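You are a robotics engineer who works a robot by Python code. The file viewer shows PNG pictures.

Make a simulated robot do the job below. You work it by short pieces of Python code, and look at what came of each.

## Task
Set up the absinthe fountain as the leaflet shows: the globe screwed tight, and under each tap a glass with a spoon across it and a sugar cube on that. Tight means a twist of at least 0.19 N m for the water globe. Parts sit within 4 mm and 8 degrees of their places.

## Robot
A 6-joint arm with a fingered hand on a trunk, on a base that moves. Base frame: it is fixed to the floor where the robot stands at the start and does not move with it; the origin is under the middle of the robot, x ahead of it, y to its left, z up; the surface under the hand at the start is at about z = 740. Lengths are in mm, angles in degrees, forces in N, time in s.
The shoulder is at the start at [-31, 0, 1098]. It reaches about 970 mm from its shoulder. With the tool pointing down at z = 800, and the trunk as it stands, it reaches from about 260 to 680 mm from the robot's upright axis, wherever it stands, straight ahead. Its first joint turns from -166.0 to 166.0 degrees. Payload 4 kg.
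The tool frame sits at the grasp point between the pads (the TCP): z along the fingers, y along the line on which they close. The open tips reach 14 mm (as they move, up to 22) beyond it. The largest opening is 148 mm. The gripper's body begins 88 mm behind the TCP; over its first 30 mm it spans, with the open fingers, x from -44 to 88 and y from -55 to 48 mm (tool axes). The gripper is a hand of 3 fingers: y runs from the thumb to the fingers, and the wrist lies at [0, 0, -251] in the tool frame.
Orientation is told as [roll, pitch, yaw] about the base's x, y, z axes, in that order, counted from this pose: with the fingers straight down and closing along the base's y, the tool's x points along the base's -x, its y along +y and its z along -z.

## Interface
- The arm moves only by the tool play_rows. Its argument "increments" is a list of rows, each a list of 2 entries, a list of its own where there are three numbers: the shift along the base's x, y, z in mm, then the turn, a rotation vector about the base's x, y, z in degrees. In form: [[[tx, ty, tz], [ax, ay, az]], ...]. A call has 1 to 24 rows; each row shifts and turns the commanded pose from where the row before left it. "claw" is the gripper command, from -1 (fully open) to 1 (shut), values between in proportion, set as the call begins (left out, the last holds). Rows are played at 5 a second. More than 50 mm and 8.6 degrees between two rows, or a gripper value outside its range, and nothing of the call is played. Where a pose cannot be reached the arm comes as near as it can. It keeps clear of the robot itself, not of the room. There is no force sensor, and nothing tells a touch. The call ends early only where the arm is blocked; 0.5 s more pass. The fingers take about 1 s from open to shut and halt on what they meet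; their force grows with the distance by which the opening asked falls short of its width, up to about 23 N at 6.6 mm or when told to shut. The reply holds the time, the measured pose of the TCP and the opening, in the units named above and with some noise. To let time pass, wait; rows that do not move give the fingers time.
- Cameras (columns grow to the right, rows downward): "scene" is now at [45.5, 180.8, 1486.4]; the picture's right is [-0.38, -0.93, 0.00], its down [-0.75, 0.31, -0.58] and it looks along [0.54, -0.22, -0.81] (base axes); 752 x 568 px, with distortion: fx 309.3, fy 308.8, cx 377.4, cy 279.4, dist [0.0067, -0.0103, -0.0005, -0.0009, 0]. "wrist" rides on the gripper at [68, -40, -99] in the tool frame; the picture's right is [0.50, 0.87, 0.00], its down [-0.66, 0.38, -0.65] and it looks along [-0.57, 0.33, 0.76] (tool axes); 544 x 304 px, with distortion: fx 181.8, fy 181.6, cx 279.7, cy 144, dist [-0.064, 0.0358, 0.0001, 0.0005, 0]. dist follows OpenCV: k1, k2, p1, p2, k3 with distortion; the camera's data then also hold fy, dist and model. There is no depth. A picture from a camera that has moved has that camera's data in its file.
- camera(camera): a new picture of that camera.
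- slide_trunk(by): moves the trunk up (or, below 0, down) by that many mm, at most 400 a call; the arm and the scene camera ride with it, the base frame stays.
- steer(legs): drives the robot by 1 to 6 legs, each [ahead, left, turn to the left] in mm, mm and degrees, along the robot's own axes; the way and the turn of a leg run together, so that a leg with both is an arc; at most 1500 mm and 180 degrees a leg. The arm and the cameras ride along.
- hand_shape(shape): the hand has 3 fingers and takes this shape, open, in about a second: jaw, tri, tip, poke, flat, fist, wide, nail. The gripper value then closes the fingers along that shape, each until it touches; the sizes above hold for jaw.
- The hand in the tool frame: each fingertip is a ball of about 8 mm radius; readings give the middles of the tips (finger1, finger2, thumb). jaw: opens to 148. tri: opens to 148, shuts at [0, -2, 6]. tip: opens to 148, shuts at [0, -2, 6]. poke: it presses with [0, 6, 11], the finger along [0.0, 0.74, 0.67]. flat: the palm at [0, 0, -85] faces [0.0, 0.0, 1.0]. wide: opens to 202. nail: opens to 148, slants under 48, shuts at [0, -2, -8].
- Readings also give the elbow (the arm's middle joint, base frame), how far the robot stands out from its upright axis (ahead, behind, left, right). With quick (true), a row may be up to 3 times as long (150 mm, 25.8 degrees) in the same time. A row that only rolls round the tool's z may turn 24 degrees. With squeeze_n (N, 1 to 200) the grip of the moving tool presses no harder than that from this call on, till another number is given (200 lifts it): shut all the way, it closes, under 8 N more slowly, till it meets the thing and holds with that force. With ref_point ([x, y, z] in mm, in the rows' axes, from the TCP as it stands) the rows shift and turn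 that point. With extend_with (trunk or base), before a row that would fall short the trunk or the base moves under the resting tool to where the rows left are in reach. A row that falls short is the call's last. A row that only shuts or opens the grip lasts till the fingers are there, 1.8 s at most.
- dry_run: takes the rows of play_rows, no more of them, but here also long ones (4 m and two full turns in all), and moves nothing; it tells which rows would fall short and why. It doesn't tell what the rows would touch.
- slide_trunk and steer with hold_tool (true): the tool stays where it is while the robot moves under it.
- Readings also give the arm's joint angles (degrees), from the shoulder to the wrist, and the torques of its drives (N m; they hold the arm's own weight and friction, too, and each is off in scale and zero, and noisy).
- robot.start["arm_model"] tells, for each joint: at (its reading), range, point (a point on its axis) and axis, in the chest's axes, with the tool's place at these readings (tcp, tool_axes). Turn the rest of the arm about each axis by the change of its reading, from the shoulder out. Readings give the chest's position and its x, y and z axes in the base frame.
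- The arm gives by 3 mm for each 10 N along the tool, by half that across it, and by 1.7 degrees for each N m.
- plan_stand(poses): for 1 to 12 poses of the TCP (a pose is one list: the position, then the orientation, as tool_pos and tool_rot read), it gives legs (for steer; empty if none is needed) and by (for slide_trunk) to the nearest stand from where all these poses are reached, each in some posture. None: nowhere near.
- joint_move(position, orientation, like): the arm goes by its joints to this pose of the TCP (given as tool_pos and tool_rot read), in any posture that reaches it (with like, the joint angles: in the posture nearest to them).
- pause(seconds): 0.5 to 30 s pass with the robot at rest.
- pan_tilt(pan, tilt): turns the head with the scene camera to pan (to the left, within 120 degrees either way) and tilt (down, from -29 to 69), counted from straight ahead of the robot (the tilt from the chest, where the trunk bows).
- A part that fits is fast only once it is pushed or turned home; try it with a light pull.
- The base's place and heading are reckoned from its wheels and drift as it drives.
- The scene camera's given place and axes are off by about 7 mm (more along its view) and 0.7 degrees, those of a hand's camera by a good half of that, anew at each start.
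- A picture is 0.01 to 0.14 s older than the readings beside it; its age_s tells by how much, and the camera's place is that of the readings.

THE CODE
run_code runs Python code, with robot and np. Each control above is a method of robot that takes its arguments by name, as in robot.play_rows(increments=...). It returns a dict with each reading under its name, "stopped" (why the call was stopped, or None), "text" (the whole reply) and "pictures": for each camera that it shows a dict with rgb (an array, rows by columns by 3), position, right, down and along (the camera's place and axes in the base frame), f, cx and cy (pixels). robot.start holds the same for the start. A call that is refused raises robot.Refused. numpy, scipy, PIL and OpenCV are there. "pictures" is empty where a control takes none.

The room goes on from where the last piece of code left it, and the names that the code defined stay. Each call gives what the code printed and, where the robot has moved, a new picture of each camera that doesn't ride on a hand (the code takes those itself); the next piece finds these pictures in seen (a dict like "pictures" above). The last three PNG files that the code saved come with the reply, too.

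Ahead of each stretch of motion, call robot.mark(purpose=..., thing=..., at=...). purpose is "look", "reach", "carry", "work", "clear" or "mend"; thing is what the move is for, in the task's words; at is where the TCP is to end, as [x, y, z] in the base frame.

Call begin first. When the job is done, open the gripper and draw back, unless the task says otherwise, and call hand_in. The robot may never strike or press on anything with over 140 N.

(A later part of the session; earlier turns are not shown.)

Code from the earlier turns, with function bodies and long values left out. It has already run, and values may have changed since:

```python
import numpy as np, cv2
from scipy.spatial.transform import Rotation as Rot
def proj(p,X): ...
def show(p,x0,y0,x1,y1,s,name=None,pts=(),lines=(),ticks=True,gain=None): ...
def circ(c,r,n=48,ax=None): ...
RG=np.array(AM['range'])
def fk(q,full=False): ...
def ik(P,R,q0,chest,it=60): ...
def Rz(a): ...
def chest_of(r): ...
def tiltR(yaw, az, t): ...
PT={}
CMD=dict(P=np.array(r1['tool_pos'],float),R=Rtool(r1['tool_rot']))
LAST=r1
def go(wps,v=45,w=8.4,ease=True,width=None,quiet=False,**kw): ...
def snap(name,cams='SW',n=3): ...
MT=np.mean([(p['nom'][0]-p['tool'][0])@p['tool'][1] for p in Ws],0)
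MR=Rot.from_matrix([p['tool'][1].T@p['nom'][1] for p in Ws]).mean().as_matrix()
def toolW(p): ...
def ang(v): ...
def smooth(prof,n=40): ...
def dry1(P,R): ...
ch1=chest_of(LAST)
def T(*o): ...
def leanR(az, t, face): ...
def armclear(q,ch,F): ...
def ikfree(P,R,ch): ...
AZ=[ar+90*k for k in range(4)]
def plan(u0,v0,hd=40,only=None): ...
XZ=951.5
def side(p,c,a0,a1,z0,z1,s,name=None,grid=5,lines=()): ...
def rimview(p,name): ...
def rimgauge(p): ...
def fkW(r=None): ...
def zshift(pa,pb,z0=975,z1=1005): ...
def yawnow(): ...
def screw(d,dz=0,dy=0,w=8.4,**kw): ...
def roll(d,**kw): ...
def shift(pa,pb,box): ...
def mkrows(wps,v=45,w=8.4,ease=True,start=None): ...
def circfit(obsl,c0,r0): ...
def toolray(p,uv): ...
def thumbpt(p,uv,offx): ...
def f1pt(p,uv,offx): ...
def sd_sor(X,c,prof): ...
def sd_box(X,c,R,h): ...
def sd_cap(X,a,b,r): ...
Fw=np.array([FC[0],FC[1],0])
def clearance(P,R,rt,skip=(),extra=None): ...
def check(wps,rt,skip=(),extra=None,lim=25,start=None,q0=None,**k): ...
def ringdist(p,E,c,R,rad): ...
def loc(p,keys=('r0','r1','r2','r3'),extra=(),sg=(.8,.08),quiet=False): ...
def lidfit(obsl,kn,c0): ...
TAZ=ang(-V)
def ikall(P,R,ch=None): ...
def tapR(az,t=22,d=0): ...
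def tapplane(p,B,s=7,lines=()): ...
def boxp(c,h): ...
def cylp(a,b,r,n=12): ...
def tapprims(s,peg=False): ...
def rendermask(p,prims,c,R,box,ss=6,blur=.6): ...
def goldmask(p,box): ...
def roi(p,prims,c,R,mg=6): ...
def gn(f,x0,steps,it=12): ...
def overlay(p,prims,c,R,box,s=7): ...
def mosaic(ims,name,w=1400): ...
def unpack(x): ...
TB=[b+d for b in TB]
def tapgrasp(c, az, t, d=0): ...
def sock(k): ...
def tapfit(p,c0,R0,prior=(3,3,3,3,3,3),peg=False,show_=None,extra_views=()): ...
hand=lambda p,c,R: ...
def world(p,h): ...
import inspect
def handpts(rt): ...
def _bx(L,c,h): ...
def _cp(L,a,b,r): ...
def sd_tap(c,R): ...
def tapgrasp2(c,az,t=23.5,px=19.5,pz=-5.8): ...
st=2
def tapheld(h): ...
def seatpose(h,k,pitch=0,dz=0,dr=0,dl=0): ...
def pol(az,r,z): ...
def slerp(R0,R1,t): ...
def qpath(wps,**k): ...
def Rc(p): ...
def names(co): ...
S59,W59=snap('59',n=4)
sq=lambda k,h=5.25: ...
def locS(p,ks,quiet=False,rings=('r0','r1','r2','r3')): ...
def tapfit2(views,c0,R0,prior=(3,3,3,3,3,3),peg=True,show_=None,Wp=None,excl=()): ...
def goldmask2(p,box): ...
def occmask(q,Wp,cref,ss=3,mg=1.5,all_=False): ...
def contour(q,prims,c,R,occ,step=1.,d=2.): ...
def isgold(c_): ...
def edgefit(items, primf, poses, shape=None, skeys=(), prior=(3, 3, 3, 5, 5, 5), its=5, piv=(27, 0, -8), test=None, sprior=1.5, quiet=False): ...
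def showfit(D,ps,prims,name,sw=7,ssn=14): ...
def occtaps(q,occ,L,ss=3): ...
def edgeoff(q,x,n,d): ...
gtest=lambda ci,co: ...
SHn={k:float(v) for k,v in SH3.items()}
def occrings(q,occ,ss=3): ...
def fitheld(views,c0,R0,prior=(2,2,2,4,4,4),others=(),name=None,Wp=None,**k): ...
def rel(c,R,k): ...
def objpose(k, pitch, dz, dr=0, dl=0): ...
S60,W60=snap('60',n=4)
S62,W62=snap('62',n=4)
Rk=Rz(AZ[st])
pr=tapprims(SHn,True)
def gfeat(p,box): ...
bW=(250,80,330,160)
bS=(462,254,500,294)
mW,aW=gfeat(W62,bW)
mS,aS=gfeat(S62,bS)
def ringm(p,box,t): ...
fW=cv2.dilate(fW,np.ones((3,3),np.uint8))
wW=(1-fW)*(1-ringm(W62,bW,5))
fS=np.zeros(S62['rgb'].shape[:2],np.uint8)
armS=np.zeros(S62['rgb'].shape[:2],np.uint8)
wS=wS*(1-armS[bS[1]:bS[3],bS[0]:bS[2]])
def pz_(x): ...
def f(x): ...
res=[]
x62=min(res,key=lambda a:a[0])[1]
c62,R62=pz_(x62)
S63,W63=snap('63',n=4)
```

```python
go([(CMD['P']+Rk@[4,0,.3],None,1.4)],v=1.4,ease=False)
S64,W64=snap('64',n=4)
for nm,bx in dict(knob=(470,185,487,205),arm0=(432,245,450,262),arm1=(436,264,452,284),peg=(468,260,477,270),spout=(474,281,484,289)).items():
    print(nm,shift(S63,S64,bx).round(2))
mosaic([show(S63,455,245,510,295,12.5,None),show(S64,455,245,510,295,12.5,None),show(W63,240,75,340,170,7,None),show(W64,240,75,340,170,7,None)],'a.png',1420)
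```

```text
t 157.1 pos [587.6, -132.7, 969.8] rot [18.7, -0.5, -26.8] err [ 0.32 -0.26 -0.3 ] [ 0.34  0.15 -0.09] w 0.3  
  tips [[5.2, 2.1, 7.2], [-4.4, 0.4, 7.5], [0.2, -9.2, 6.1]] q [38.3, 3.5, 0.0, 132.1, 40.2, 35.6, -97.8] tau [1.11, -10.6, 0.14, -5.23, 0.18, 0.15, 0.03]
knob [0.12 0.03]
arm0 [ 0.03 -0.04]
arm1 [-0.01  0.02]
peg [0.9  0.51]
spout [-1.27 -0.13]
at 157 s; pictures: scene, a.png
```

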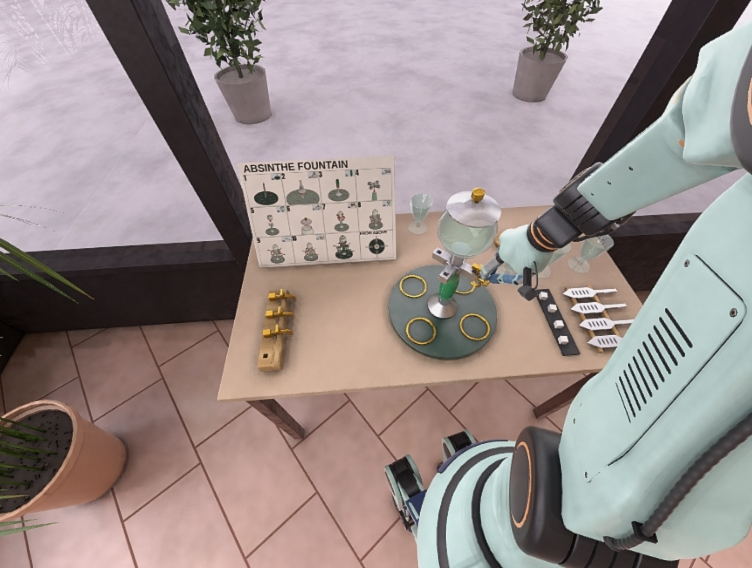

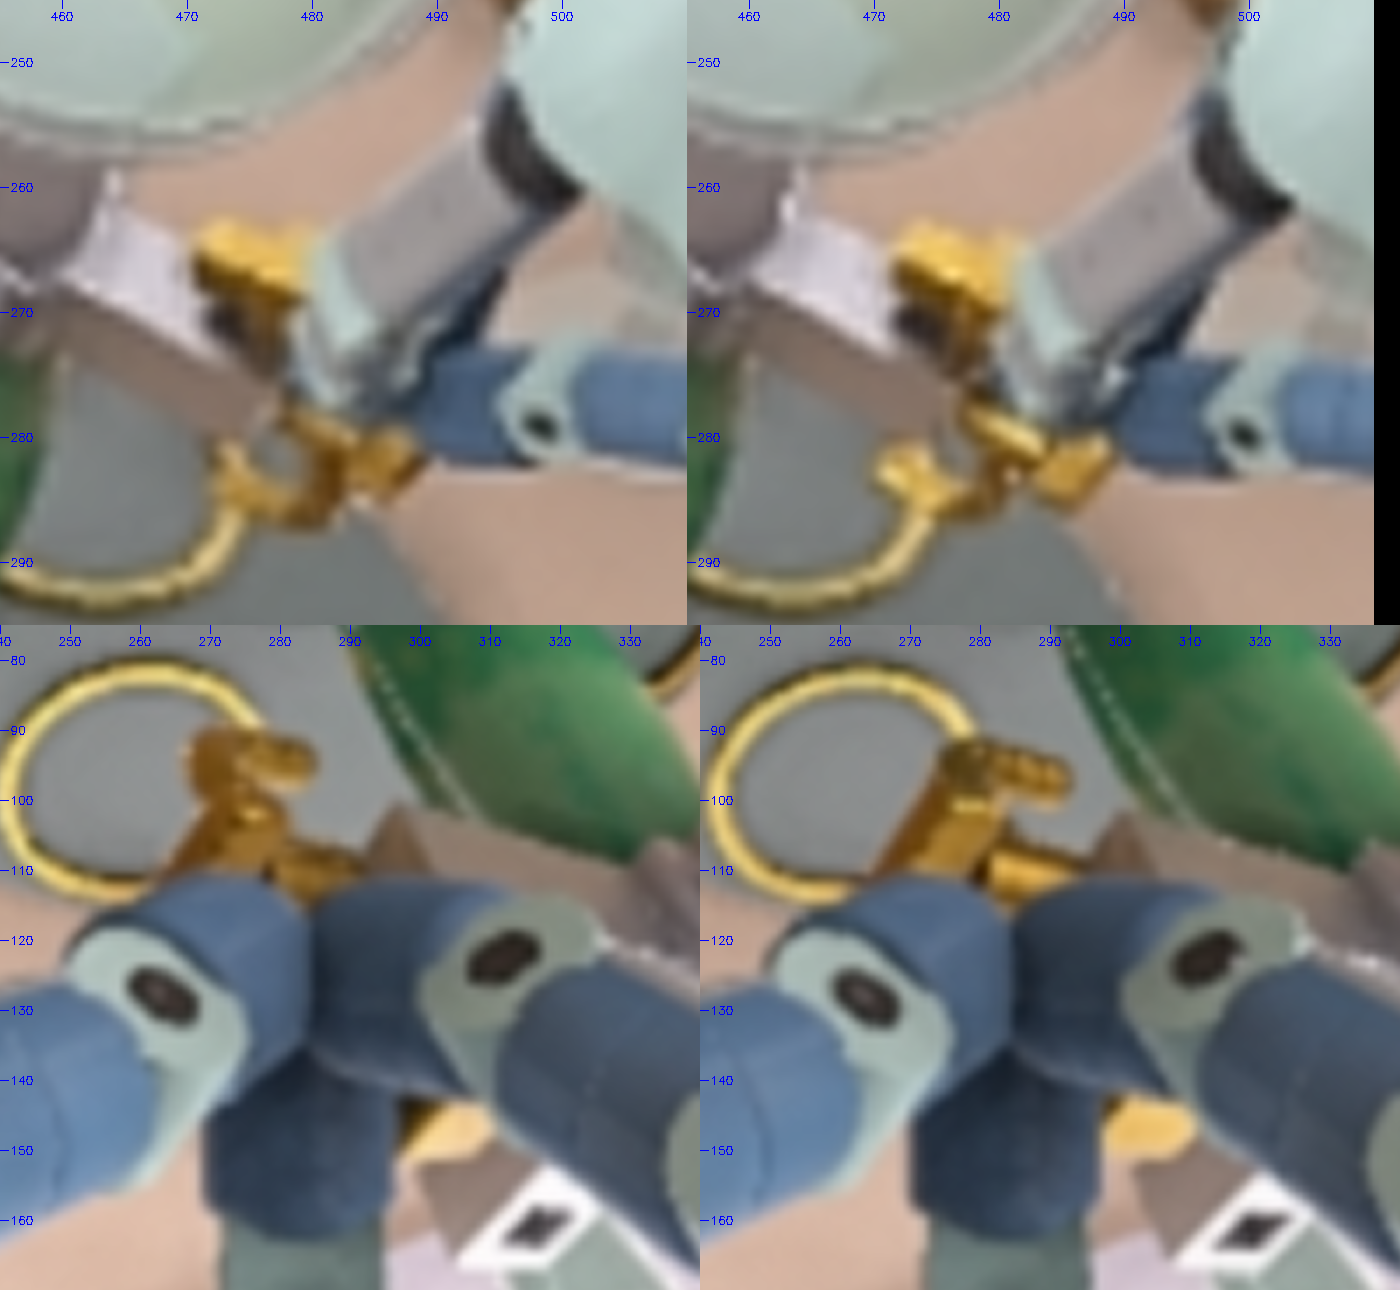

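```python
locS(W64,[1]);locS(S64,[0,1],rings=('r0','r1','r2'))
def hangfit(Wp,Sp,starts,name='a.png',bW=(250,80,335,165),bS=(462,254,500,294),pl=15):
    s_=dict(SHn);s_['pl']=pl;pr=tapprims(s_,True)
    mW,aW=gfeat(Wp,bW);mS,aS=gfeat(Sp,bS)
    cref=sock(st)+Rk@[12,5,0]
    def occ_(q,b,mg): o=occmask(q,Wp,cref+(q['position']-cref)*(-.05),ss=1,mg=mg,all_=True);return o[b[1]:b[3],b[0]:b[2]]
    wW=(1-occ_(Wp,bW,2.5))*(1-ringm(Wp,bW,5)*(1-(rendermask(Wp,pr,*pz_(starts[0]),bW)>.6)));wS=(1-occ_(Sp,bS,1.))*(1-ringm(Sp,bS,3))
    wS=wS*(1-armS[bS[1]:bS[3],bS[0]:bS[2]])
    def f(x):
        c,R=pz_(x);return np.r_[((rendermask(Wp,pr,c,R,bW,4,.9)-mW)*wW).ravel(),((rendermask(Sp,pr,c,R,bS,4,.7)-mS)*wS).ravel()*2.2]
    res=[]
    for x0 in starts:
        x,r_,sd=gn(f,np.array(x0,float),np.array([.6,.6,.6,1.5,1.5,1.5]),18);res.append((r_@r_,x));print(round(r_@r_,1),x)
    x=min(res,key=lambda a:a[0])[1];c,R=pz_(x)
    mosaic([overlay(Wp,pr,c,R,(bW[0]-3,bW[1]-3,bW[2]+2,bW[3]+2),8),overlay(Sp,pr,c,R,(460,252,505,297),15),cv2.resize(np.dstack([mW*255,mW*wW*255,wW*120]).astype(np.uint8),None,fx=5,fy=5),cv2.resize(np.dstack([mS*255,mS*wS*255,wS*120]).astype(np.uint8),None,fx=10,fy=10)],name,1420)
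    return x
x64=hangfit(W64,S64,[[19,6,9,3,84,-11],[19,4,12,0,80,-5],[20,8,8,0,90,-12],[18,3,10,5,84,-15]])
tp_,R_=toolW(W64);print('tips',[((tp_+R_@t_-sock(st))@Rk).round(1) for t_ in W64['tips']])
# the cross arm's size, from the picture before the tap hid it
def armbox(k,az,e=9.5,w=9.5,h=18):
    Rz_=Rz(az);o=Fw+[0,0,XZ];L=[]
    for z_ in (0,-h): L.append([o+Rz_@[a,b,z_] for a,b in [(12,w),(45.3+e,w),(45.3+e,-w),(12,-w)]])
    for b in (w,-w): L.append([o+Rz_@[45.3+e,b,0],o+Rz_@[45.3+e,b,-h]])
    return L
show(W59,265,45,385,135,11,'b.png',lines=armbox(2,AZ[2])+armbox(1,AZ[1])+[sq(2),sq(1)]);
```

```text
sock 1 [-0.77 -0.61] 105
loc W64 4 [ 0.53  0.53 -0.14 -0.01  0.01 -0.01] res 0.25
sock 0 [-0.35  0.45] 88
sock 1 [0.82 0.25] 91
loc S64 5 [-0.12 -0.32 -0.23 -0.    0.    0.01] res 0.81
49.4 [20.89  6.71 12.55 -0.03 81.83 -1.34]
49.9 [21.03  6.37 12.74  0.11 81.82 -1.76]
49.1 [20.57  6.97 12.34 -0.06 81.47 -1.24]
49.5 [20.51  7.16 12.22 -0.37 81.39 -1.6 ]
tips [array([30.7, -4. , 12.1]), array([32.3,  5.6, 11.3]), array([41.8,  1. ,  9.6])]
at 157 s; pictures: a.png, b.png
```

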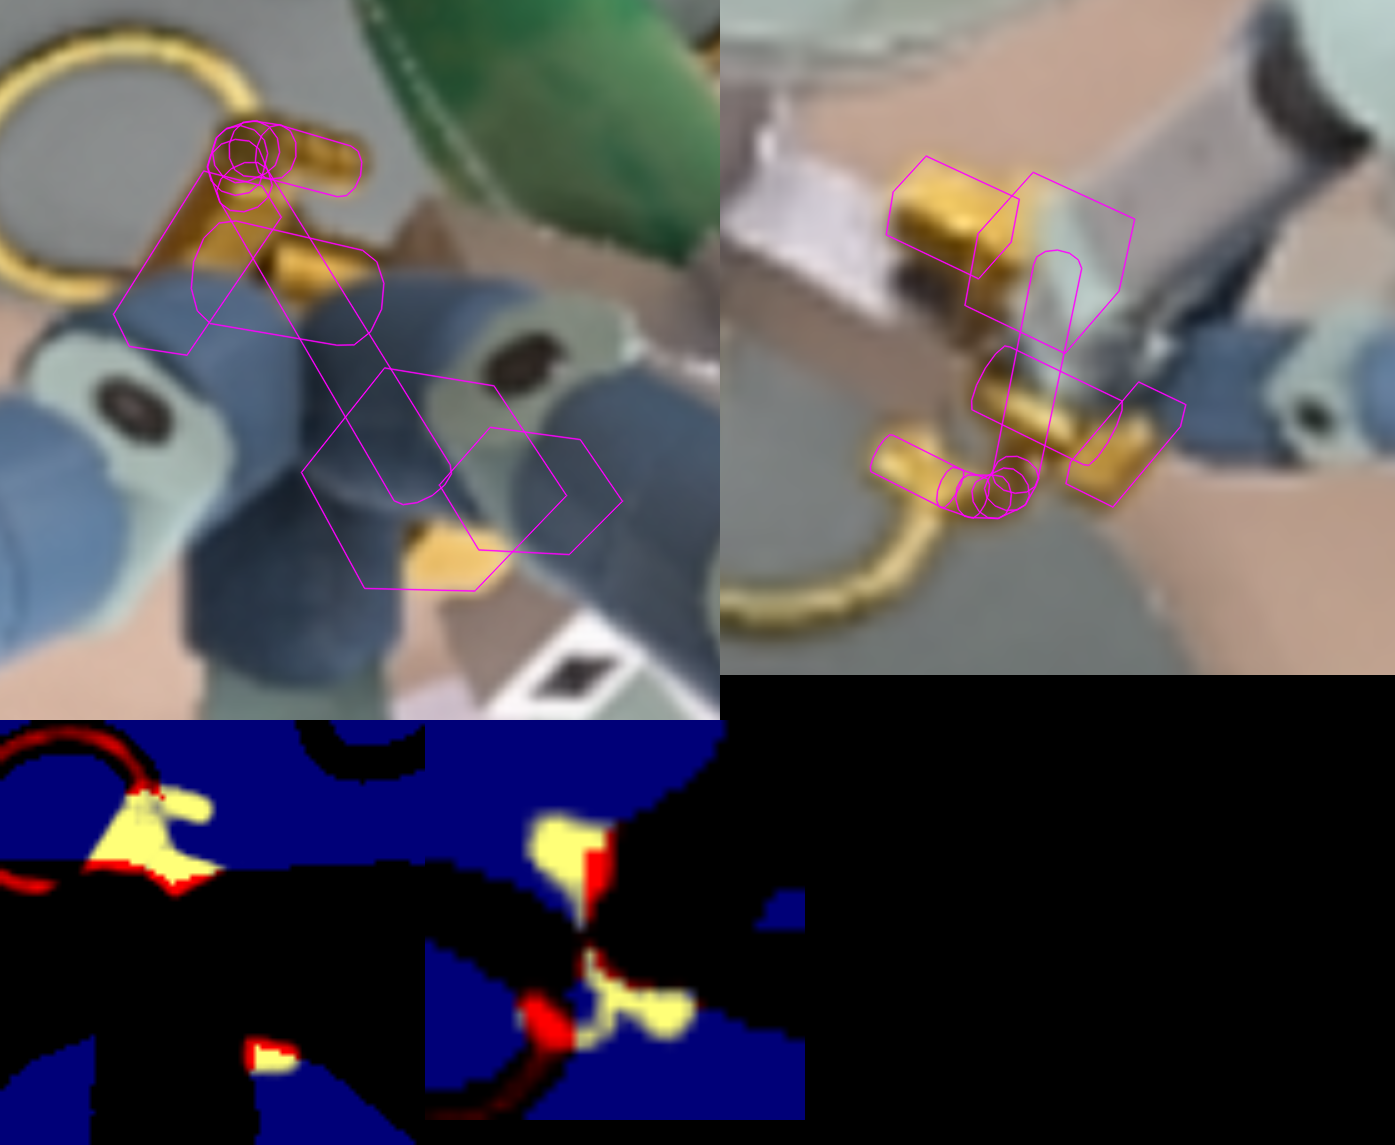

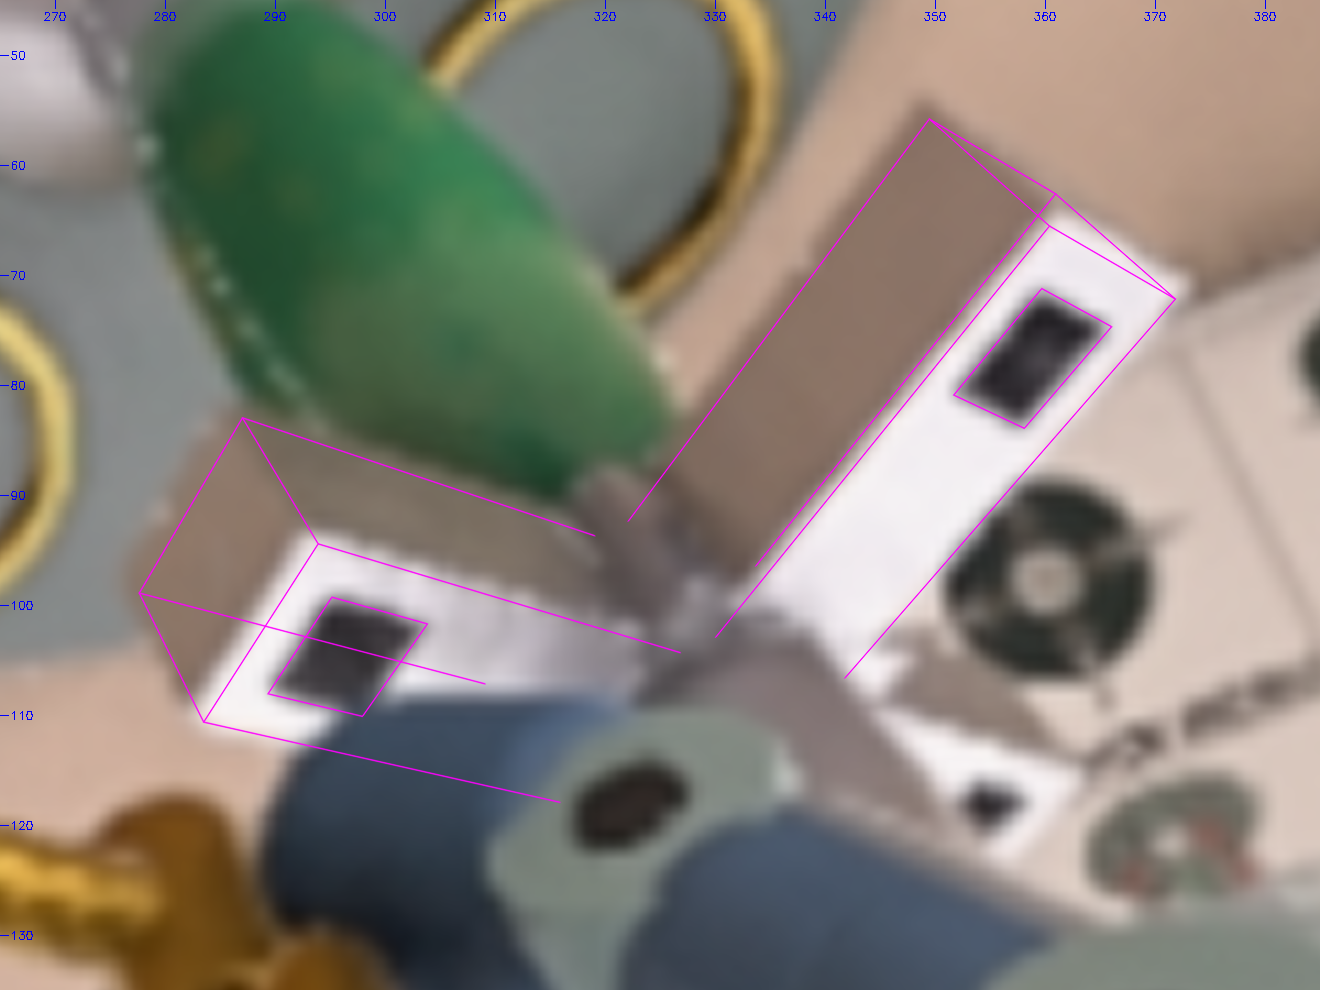

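```python
go([(CMD['P']+Rk@[3,0,.3],None,1.)],v=1.,ease=False)
S65,W65=snap('65',n=4)
for nm,bx in dict(knob=(470,185,487,205),peg=(468,260,477,270),spout=(469,281,484,289)).items():
    print(nm,shift(S64,S65,bx).round(2))
locS(W65,[1],True);locS(S65,[0,1],True,rings=('r0','r1','r2'))
x65=hangfit(W65,S65,[x64,x64+[2,0,-2,0,6,0]],name='b.png')
tp_,R_=toolW(W65);print('tips',[((tp_+R_@t_-sock(st))@Rk).round(1) for t_ in W65['tips']])
mosaic([show(S64,455,245,510,295,12.5,None),show(S65,455,245,510,295,12.5,None),show(W64,240,75,340,170,7,None),show(W65,240,75,340,170,7,None)],'a.png',1420)
```

```text
t 158.2 pos [585.6, -136.0, 970.2] rot [18.7, -0.5, -26.9] err [-0.38 -0.86 -0.2 ] [ 0.34  0.15 -0.19] w 0.3  
  tips [[5.2, 2.1, 7.2], [-4.4, 0.4, 7.5], [0.2, -9.2, 6.1]] q [38.8, 3.2, 0.0, 132.4, 40.2, 35.8, -98.3] tau [1.45, -10.83, -0.17, -4.9, 0.23, 0.1, -0.09]
knob [-0.02  0.01]
peg [1.07 0.37]
spout [-0.99 -0.52]
loc W65 4 [ 2.16 -0.75 -0.38  0.01  0.03 -0.02] res 0.15
loc S65 5 [-0.1  -0.31 -0.22  0.    0.01  0.01] res 0.72
64.5 [24.06  6.8  10.4   0.26 89.38  0.8 ]
64.5 [24.07  6.7  10.5   0.28 89.39  0.7 ]
tips [array([35. , -2.6, 13.4]), array([36.6,  7. , 12.7]), array([46.1,  2.3, 10.9])]
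at 158 s; pictures: scene, b.png, a.png
```

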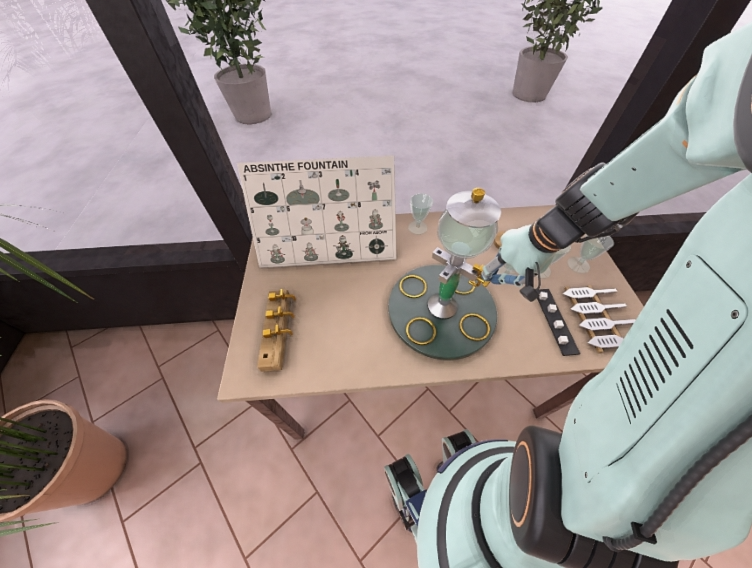

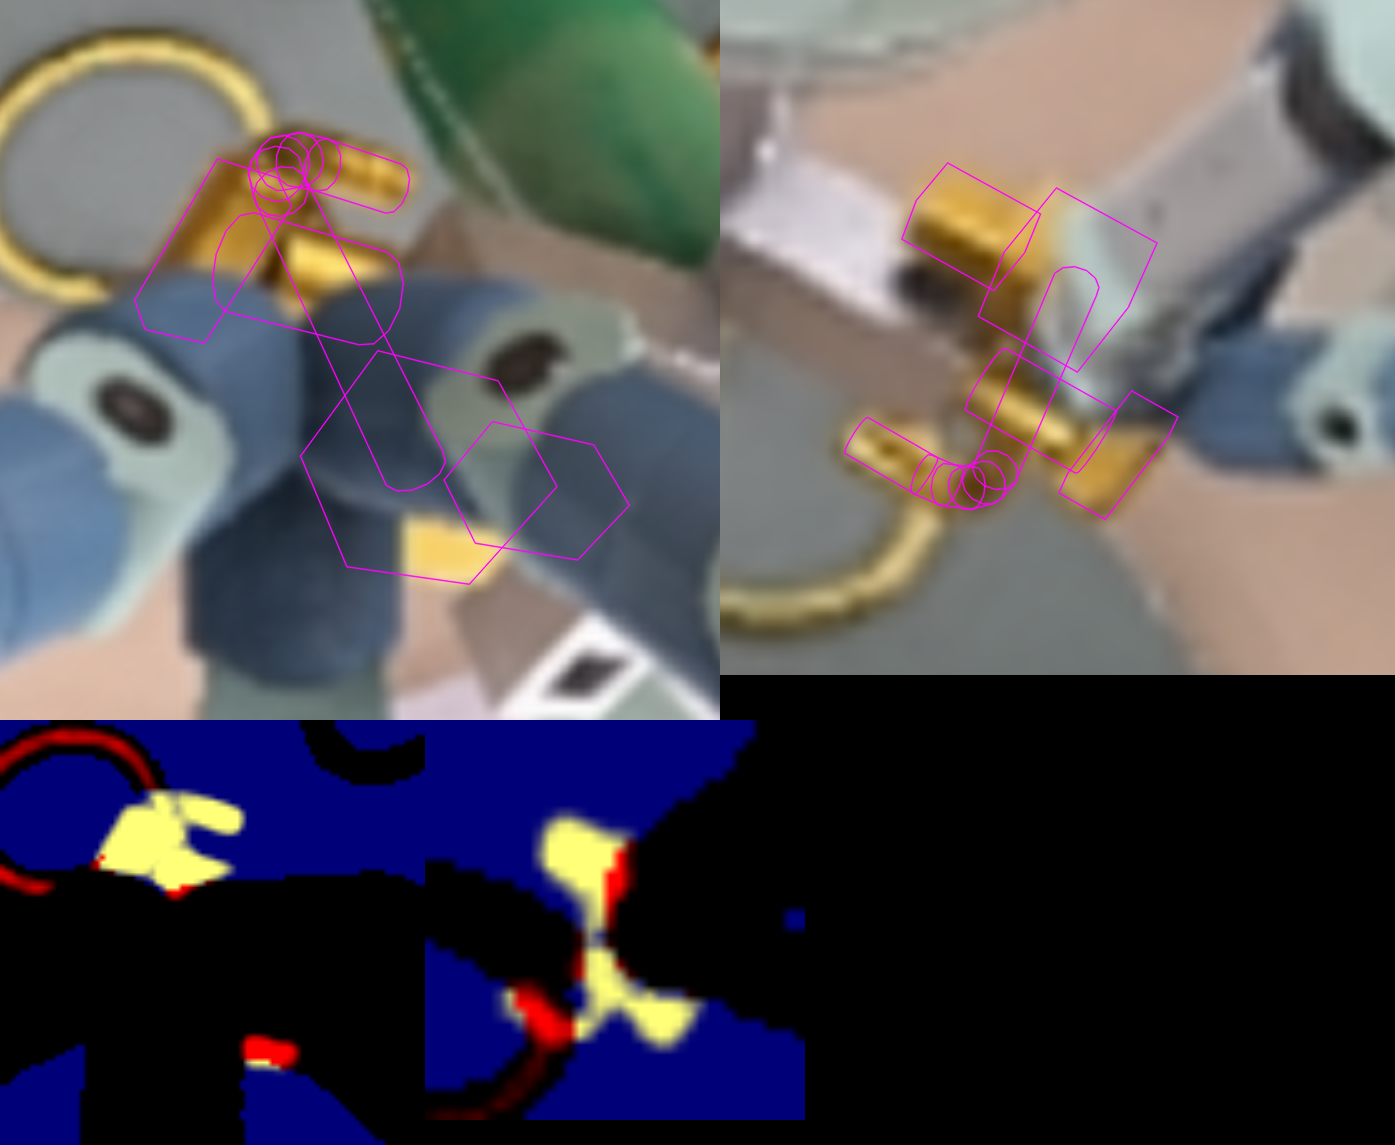

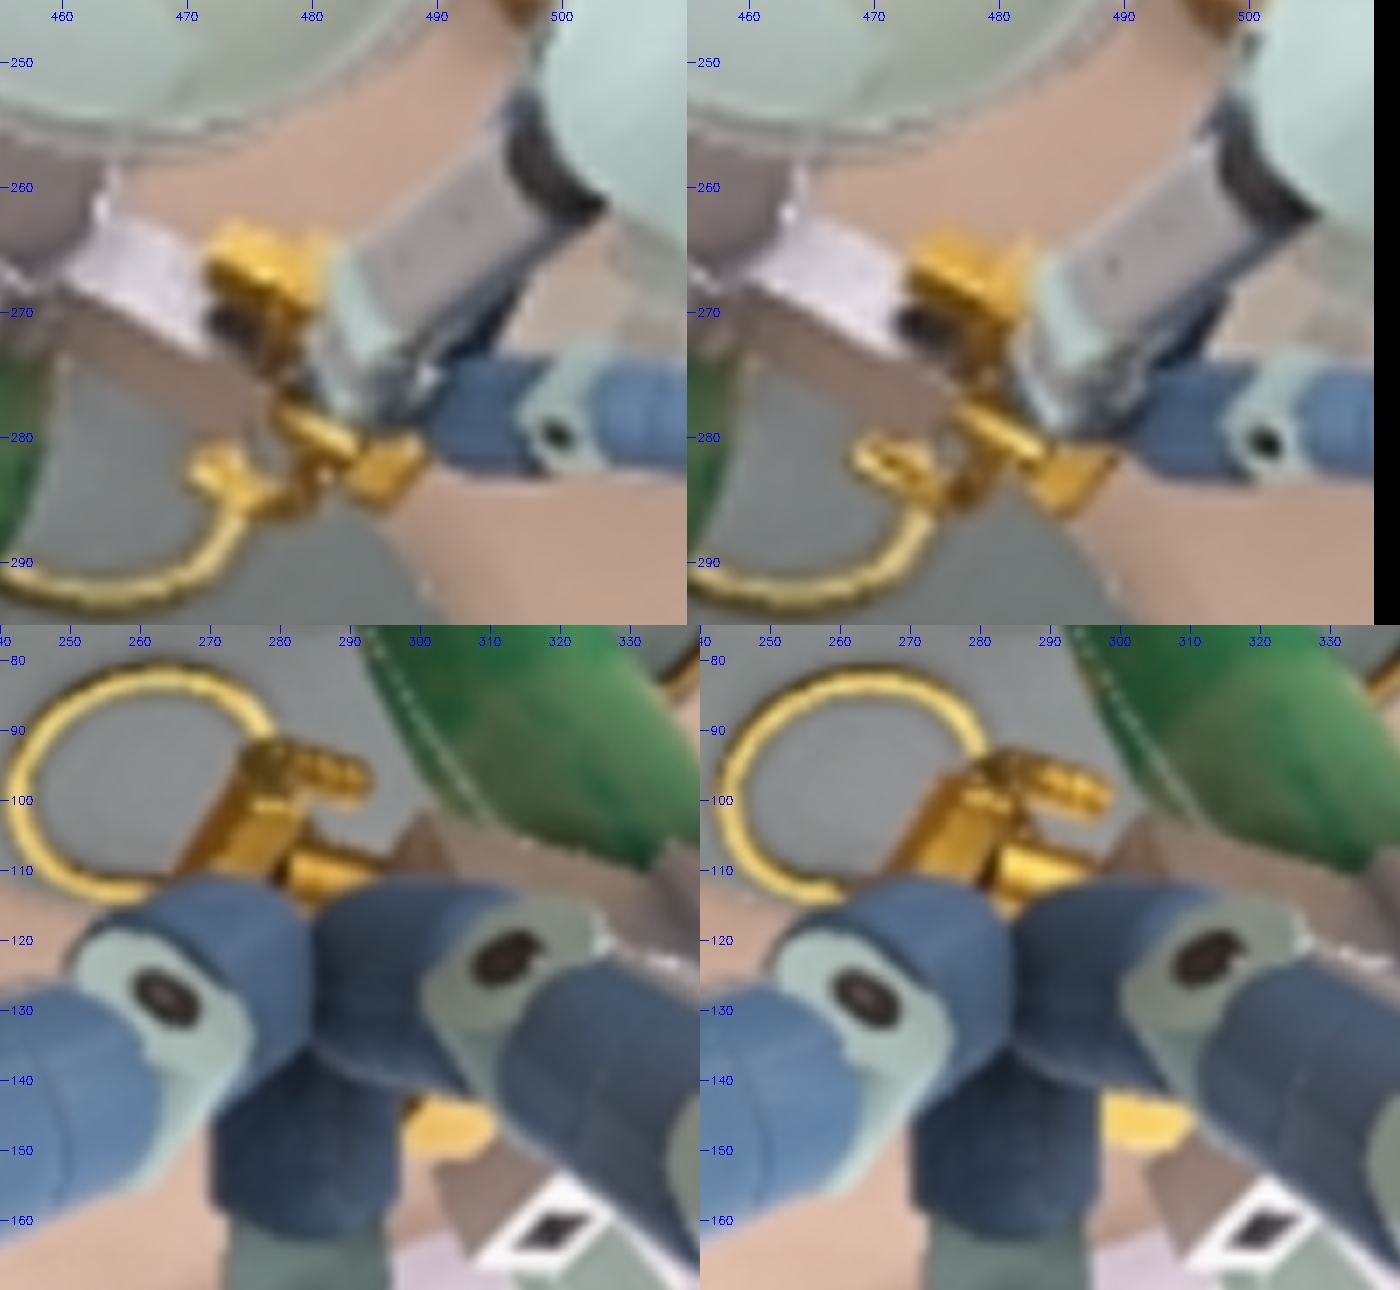

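```python
go([(CMD['P']+Rk@[3,0,.3],None,1.)],v=1.,ease=False)
S66,W66=snap('66',n=4)
for nm,bx in dict(knob=(470,185,487,205),peg=(468,260,477,270),spout=(467,279,480,287)).items():
    print(nm,shift(S65,S66,bx).round(2))
locS(W66,[1],True);locS(S66,[0,1],True,rings=('r0','r1','r2'))
x66=hangfit(W66,S66,[x65,x65+[2,0,-2,0,6,0]],name='b.png')
tp_,R_=toolW(W66);print('tips',[((tp_+R_@t_-sock(st))@Rk).round(1) for t_ in W66['tips']])
mosaic([show(S65,455,245,510,295,12.5,None),show(S66,455,245,510,295,12.5,None),show(W65,240,75,340,170,7,None),show(W66,240,75,340,170,7,None)],'a.png',1420)
```

```text
t 159.3 pos [584.3, -137.8, 971.3] rot [18.7, -0.5, -26.9] err [-0.38  0.04  0.6 ] [ 0.34  0.15 -0.19] w 0.3  
  tips [[5.2, 2.1, 7.2], [-4.4, 0.4, 7.5], [0.2, -9.2, 6.1]] q [39.2, 3.2, 0.0, 132.5, 40.3, 36.0, -98.7] tau [1.19, -10.01, -0.23, -5.64, 0.24, 0.15, -0.11]
knob [-0.  0.]
peg [0.41 0.09]
spout [-0.35 -0.28]
loc W66 4 [ 1.74 -0.14 -0.31 -0.02  0.04 -0.03] res 0.21
loc S66 5 [-0.12 -0.24 -0.2  -0.    0.    0.  ] res 0.72
48.7 [25.51  7.36  9.28  0.05 92.96  2.31]
48.5 [25.54  7.62  9.13  0.03 93.31  2.81]
tips [array([36.9, -3.4, 12.8]), array([38.5,  6.2, 12.1]), array([48. ,  1.5, 10.3])]
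at 159 s; pictures: scene, b.png, a.png
```

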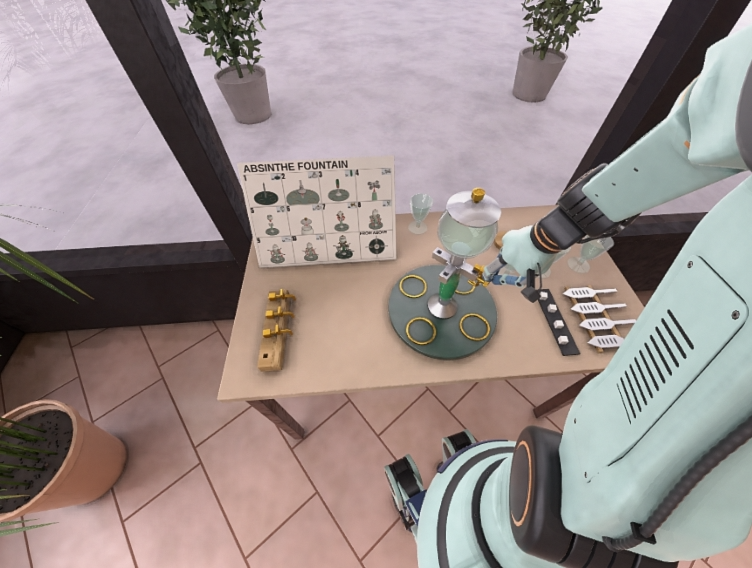

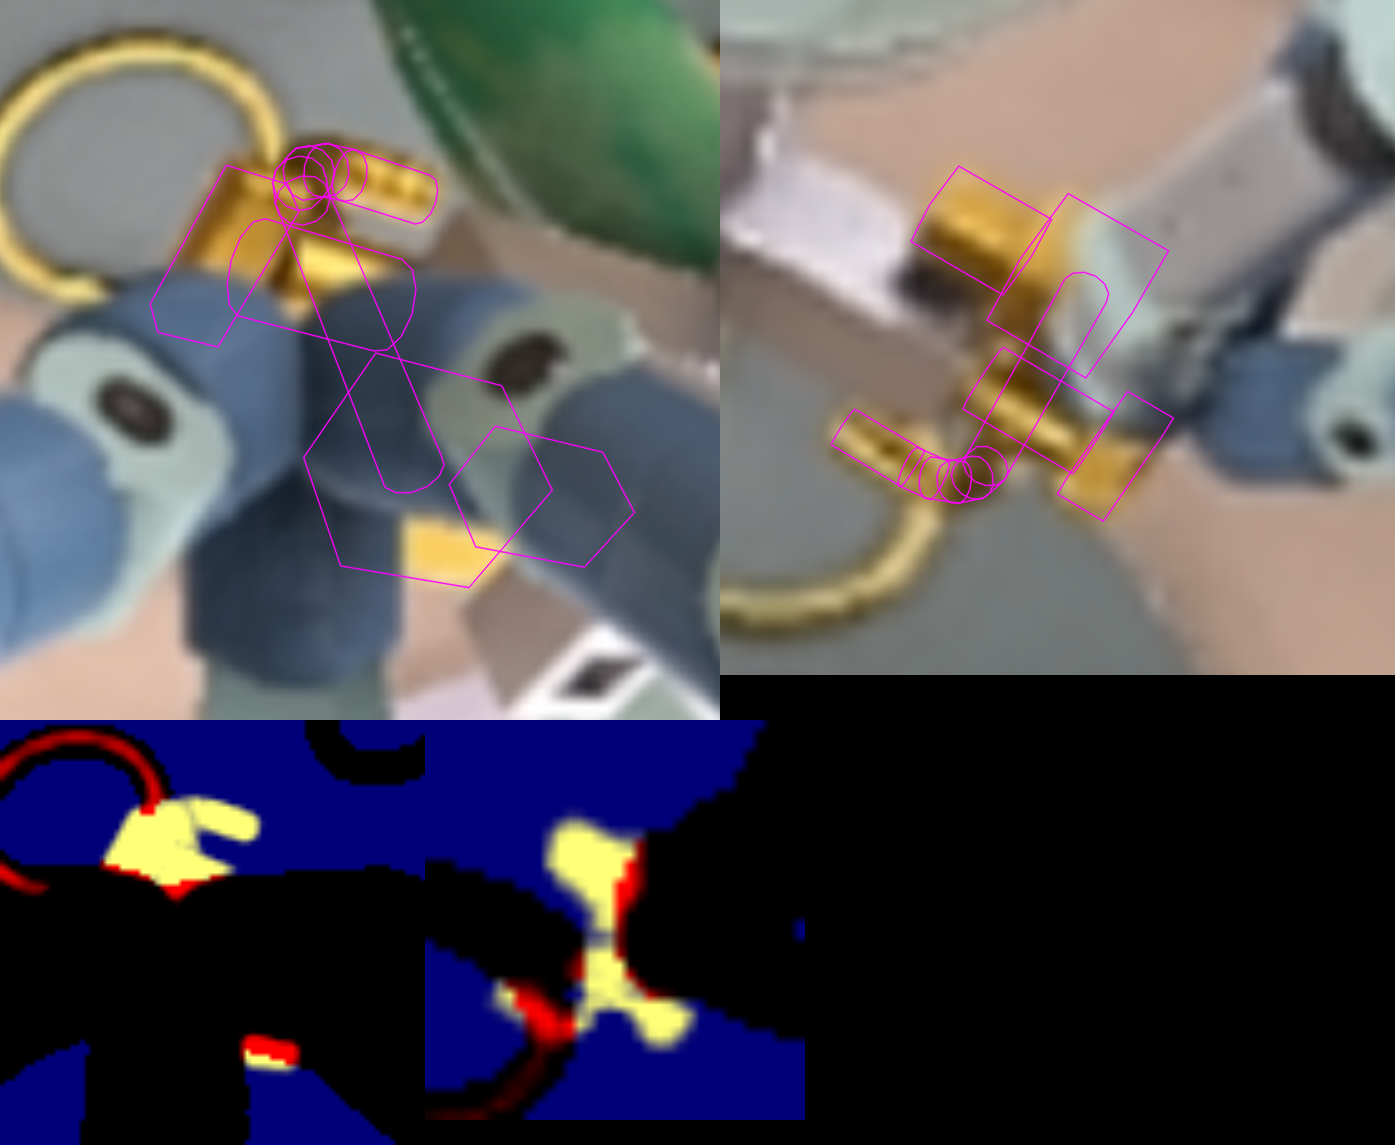

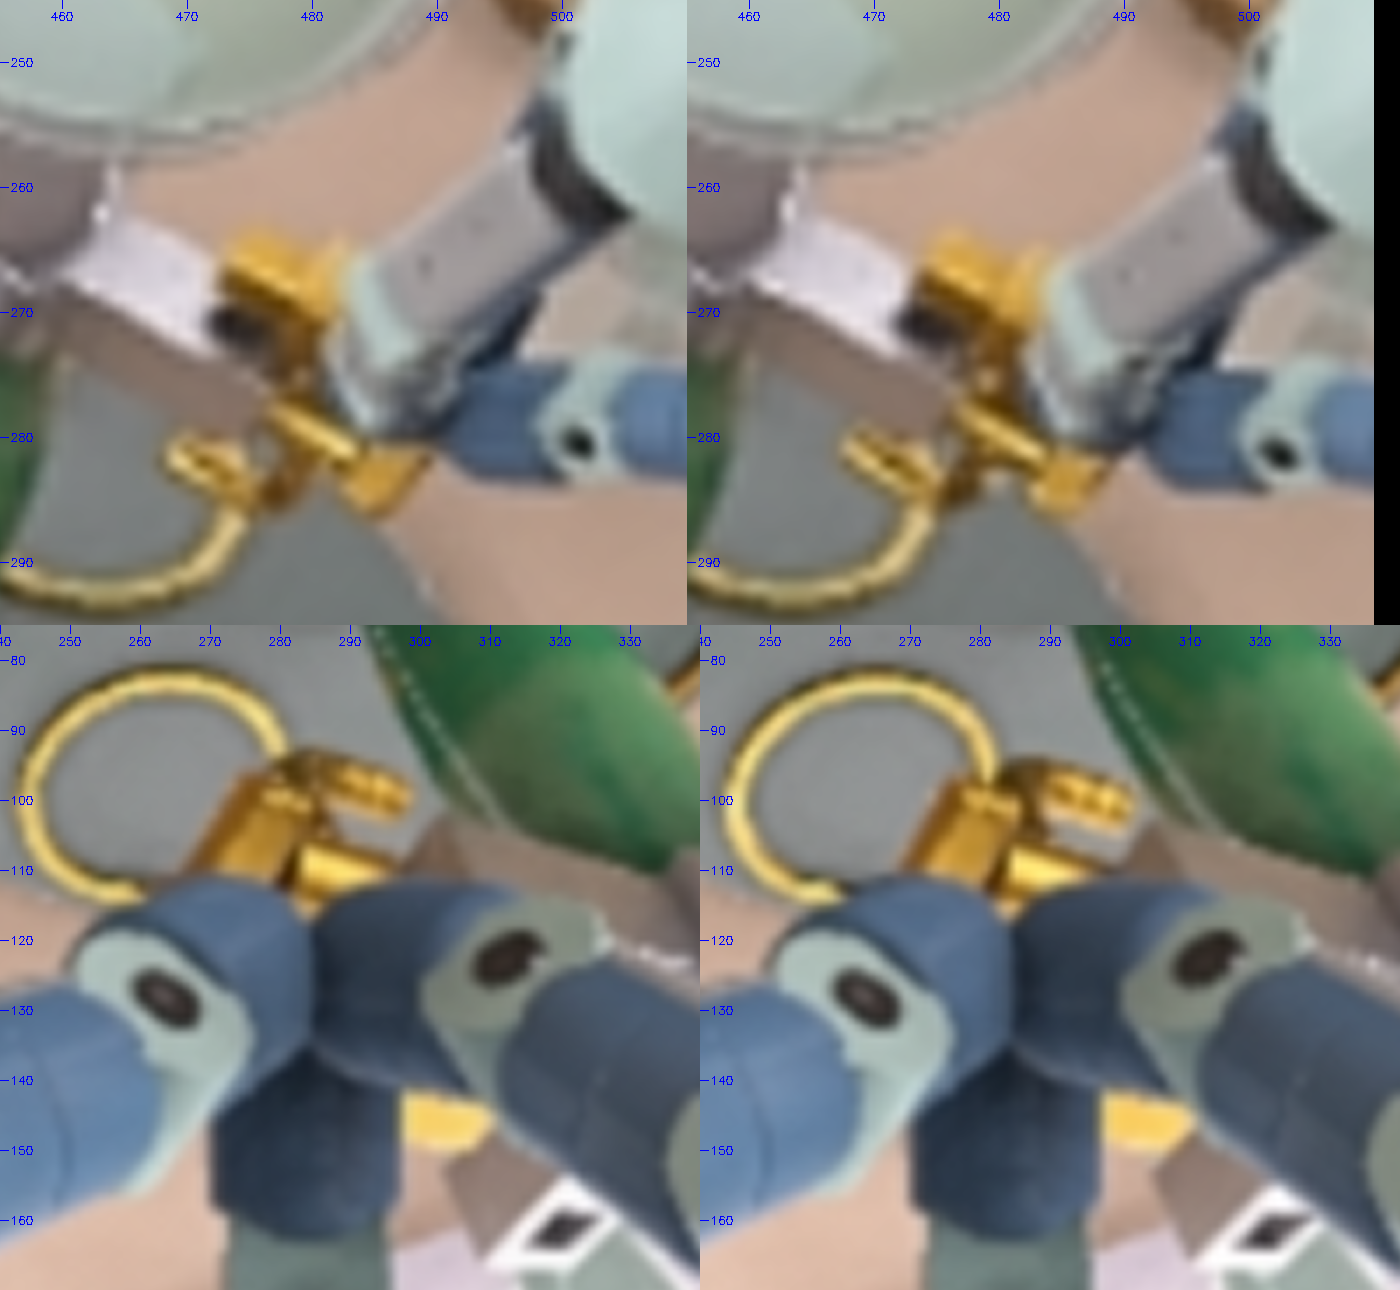

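```python
def toolX(p):
    o,R=p['nom'];e=p.get('ex',np.zeros(6));o=o+R@e[:3];R=R@Rot.from_rotvec(np.radians(e[3:])).as_matrix();Rt=R@MR.T;return o-Rt@MT,Rt
Sk=sock(st);Rk=Rz(AZ[st])
SW=lambda X:Sk+Rk@np.array(X,float)
WS=lambda X:(np.array(X,float)-Sk)@Rk
for p,x in ((W62,x62),(W64,x64),(W65,x65),(W66,x66)):
    tp_,R_=toolX(p);c,R=pz_(x);print(p['name'],WS(tp_).round(1),[((tp_+R_@t_-c)@R).round(1) for t_ in p['tips']])
print('cmd',WS(CMD['P']),'read',WS(LAST['tool_pos']))
def thumbpose(X,r,lam,yaw=2.):
    R=tiltR(AZ[st]+90+yaw,AZ[st]+yaw,lam);return SW(X)-R@[0,-r,6],R
for lam in (30,35,40,45):
    for X,r in (([28,5,22],9),([27,5,8],22.5),([27,5,0],22.5)):
        P,R=thumbpose(X,r,lam);print(lam,X,ikall(P,R),{k:(round(float(v[0]),1),str(v[1])) for k,v in clearance(P,R,r).items() if v[0]<25})
    dry1(*thumbpose([34,5,8],9,lam))
for lam in (30,40,50):
    R=tiltR(TAZ+90,TAZ,-lam);print('rack',lam,ikall(TB[0]+[0,0,5],R),ikall(TB[0]+[0,0,35],R))
```

```text
W62 [28.7  0.8 19.5] [array([-1.3, -9.3, 14.8]), array([ 0.4,  1.9, 14. ]), array([15.4,  0.8, 35.3])]
W64 [34.6  1.2 18.9] [array([  1.1, -10.7,   9.8]), array([ 2. , -1.1, 11.1]), array([ 5.2, -5.5, 20.3])]
W65 [37.8  0.7 19.9] [array([ -3.2, -11.2,   9.3]), array([-2.4, -1.6, 11. ]), array([-0.5, -6.4, 20.4])]
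W66 [39.9  0.5 19.6] [array([ -4.8, -12.7,   9.2]), array([-4.2, -3.2, 11.3]), array([-3. , -8.3, 20.6])]
cmd [40.61  1.32 19.2 ] read [40.74  0.96 19.8 ]
30 [28, 5, 22] [  44.    5.  133.   57.   43. -120.] {'globe': (13.9, 'f1mid'), 'cross': (20.0, 'f3tip')}
30 [27, 5, 8] [  42.    6.  133.   59.   41. -120.] {'globe': (6.0, 'palm'), 'cross': (9.9, 'f3tip'), 'lid': (22.5, 'palm')}
30 [27, 5, 0] [  42.    7.  133.   61.   40. -121.] {'globe': (4.4, 'palm'), 'cross': (7.9, 'f3tip')}
every row is in reach
fingertips at the last pose, as now bent (base frame): [[590.0, -122.0, 964.0], [599.0, -127.0, 964.0], [591.0, -134.0, 960.0]]
35 [28, 5, 22] [  47.    6.  134.   65.   46. -129.] {'globe': (17.0, 'f1mid'), 'cross': (20.0, 'f3tip')}
35 [27, 5, 8] [  45.    7.  134.   66.   44. -129.] {'globe': (9.4, 'f1mid'), 'cross': (10.0, 'f3tip')}
35 [27, 5, 0] [  45.    8.  135.   68.   44. -131.] {'globe': (12.8, 'f1mid'), 'cross': (7.9, 'f3tip')}
every row is in reach
fingertips at the last pose, as now bent (base frame): [[590.0, -123.0, 965.0], [599.0, -128.0, 965.0], [591.0, -134.0, 960.0]]
40 [28, 5, 22] [  50.    8.  136.   70.   50. -137.] {'globe': (19.8, 'f1mid'), 'cross': (20.0, 'f3tip')}
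40 [27, 5, 8] [  48.    8.  136.   72.   48. -137.] {'globe': (12.6, 'f1mid'), 'cross': (10.0, 'f3tip')}
40 [27, 5, 0] [  48.   10.  136.   74.   48. -139.] {'globe': (16.4, 'f1mid'), 'cross': (7.9, 'f3tip')}
every row is in reach
fingertips at the last pose, as now bent (base frame): [[590.0, -123.0, 966.0], [599.0, -128.0, 965.0], [591.0, -134.0, 960.0]]
45 [28, 5, 22] [  53.   10.  137.   75.   54. -144.] {'globe': (22.4, 'f1mid'), 'cross': (20.0, 'f3tip')}
45 [27, 5, 8] [  51.   10.  137.   77.   53. -144.] {'globe': (15.5, 'f1mid'), 'cross': (10.0, 'f3tip')}
45 [27, 5, 0] [  51.   12.  137.   78.   53. -146.] {'globe': (19.9, 'f1mid'), 'cross': (8.0, 'f3tip')}
every row is in reach
fingertips at the last pose, as now bent (base frame): [[590.0, -124.0, 967.0], [599.0, -129.0, 966.0], [591.0, -134.0, 960.0]]
rack 30 [-43.  65.  55. -20.  82. -21.] [-43.  62.  56. -20.  84. -21.]
rack 40 [-44.  76.  35. -23.  99. -23.] [-45.  72.  38. -23. 100. -23.]
rack 50 none 30 none 41
at 159 s; pictures: scene
```

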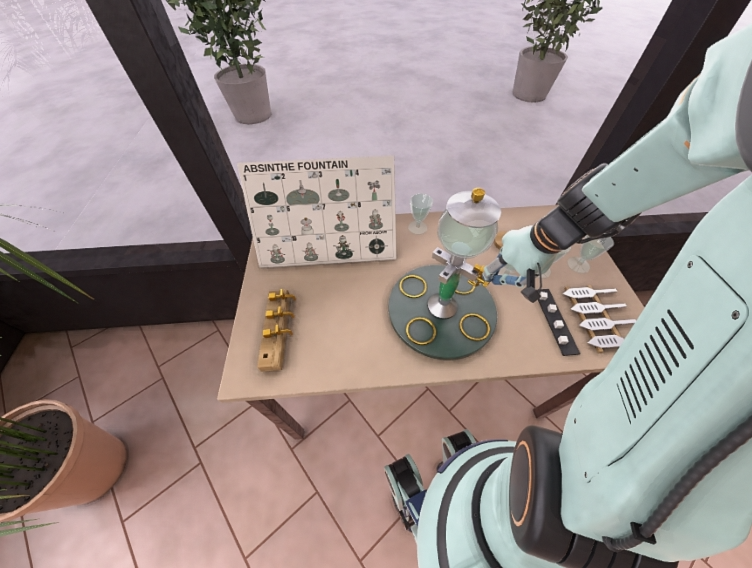

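```python
SHn['pl']=15.
def occarm(q,occ,ss=3):
    occ=occ.copy()
    return occ
for zpri in (3,.3):
  for Wp,Sp,x in ((W66,S66,x66),(W65,S65,x65)):
    x=np.array(x).copy()
    if zpri<1: x[2]=7.9-(x[4]-90)*.25
    c0,R0=pz_(x)
    it=[(q,0,occrings(q,occmask(q,Wp,SW([20,5,12]),mg=1.8 if q['cam']=='wrist' else .5,all_=True),)*1) for q in (Wp,Sp)]
    it=[(q,0,occmask(q,Wp,SW([25,5,12]),mg=1.8 if q['cam']=='wrist' else .5,all_=True)) for q in (Wp,Sp)]
    ps,s=edgefit(it,lambda s:tapprims(s,True),[(c0,R0)],SHn,prior=(zpri,3,3,5,5,5),test=lambda ci,co:(ci>45)&(ci-co>35),piv=(0,0,-8))
    c,R=ps[0];print(zpri,Wp['name'],WS(c).round(1),Rot.from_matrix(Rk.T@R).as_euler('yxz',degrees=True).round(1))
    if Wp is W66: showfit(edgefit.D,ps,tapprims(s,True),'a.png' if zpri>1 else 'b.png',sw=8,ssn=18)
```

```text
d [ 0.07 -0.69  0.11  1.37 -0.05 -0.31] sd [0.26 0.26 0.16 0.37 0.23 0.2 ]
 n [82, 114] rms 0.61
3 W66 [25.7  6.7  9.1] [93.3 -0.4  1.5]
 d [ 0.43  0.01 -0.03  1.16 -0.11 -0.89] sd [0.24 0.25 0.16 0.36 0.22 0.2 ]
 n [83, 109] rms 0.56
3 W65 [24.   6.6 10.1] [89.3 -0.6 -0.5]
 d [-1.43 -0.21 -0.12  1.32  0.06 -0.53] sd [0.26 0.26 0.15 0.36 0.23 0.2 ]
 n [82, 114] rms 0.69
0.3 W66 [25.5  7.2  8.5] [93.4 -0.6  1.5]
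 d [-1.35  0.59 -0.24  1.23 -0.08 -1.18] sd [0.26 0.25 0.16 0.36 0.22 0.21]
 n [84, 109] rms 0.64
0.3 W65 [23.8  7.1  9.4] [89.3 -0.9 -0.5]
at 159 s; pictures: a.png, b.png
```

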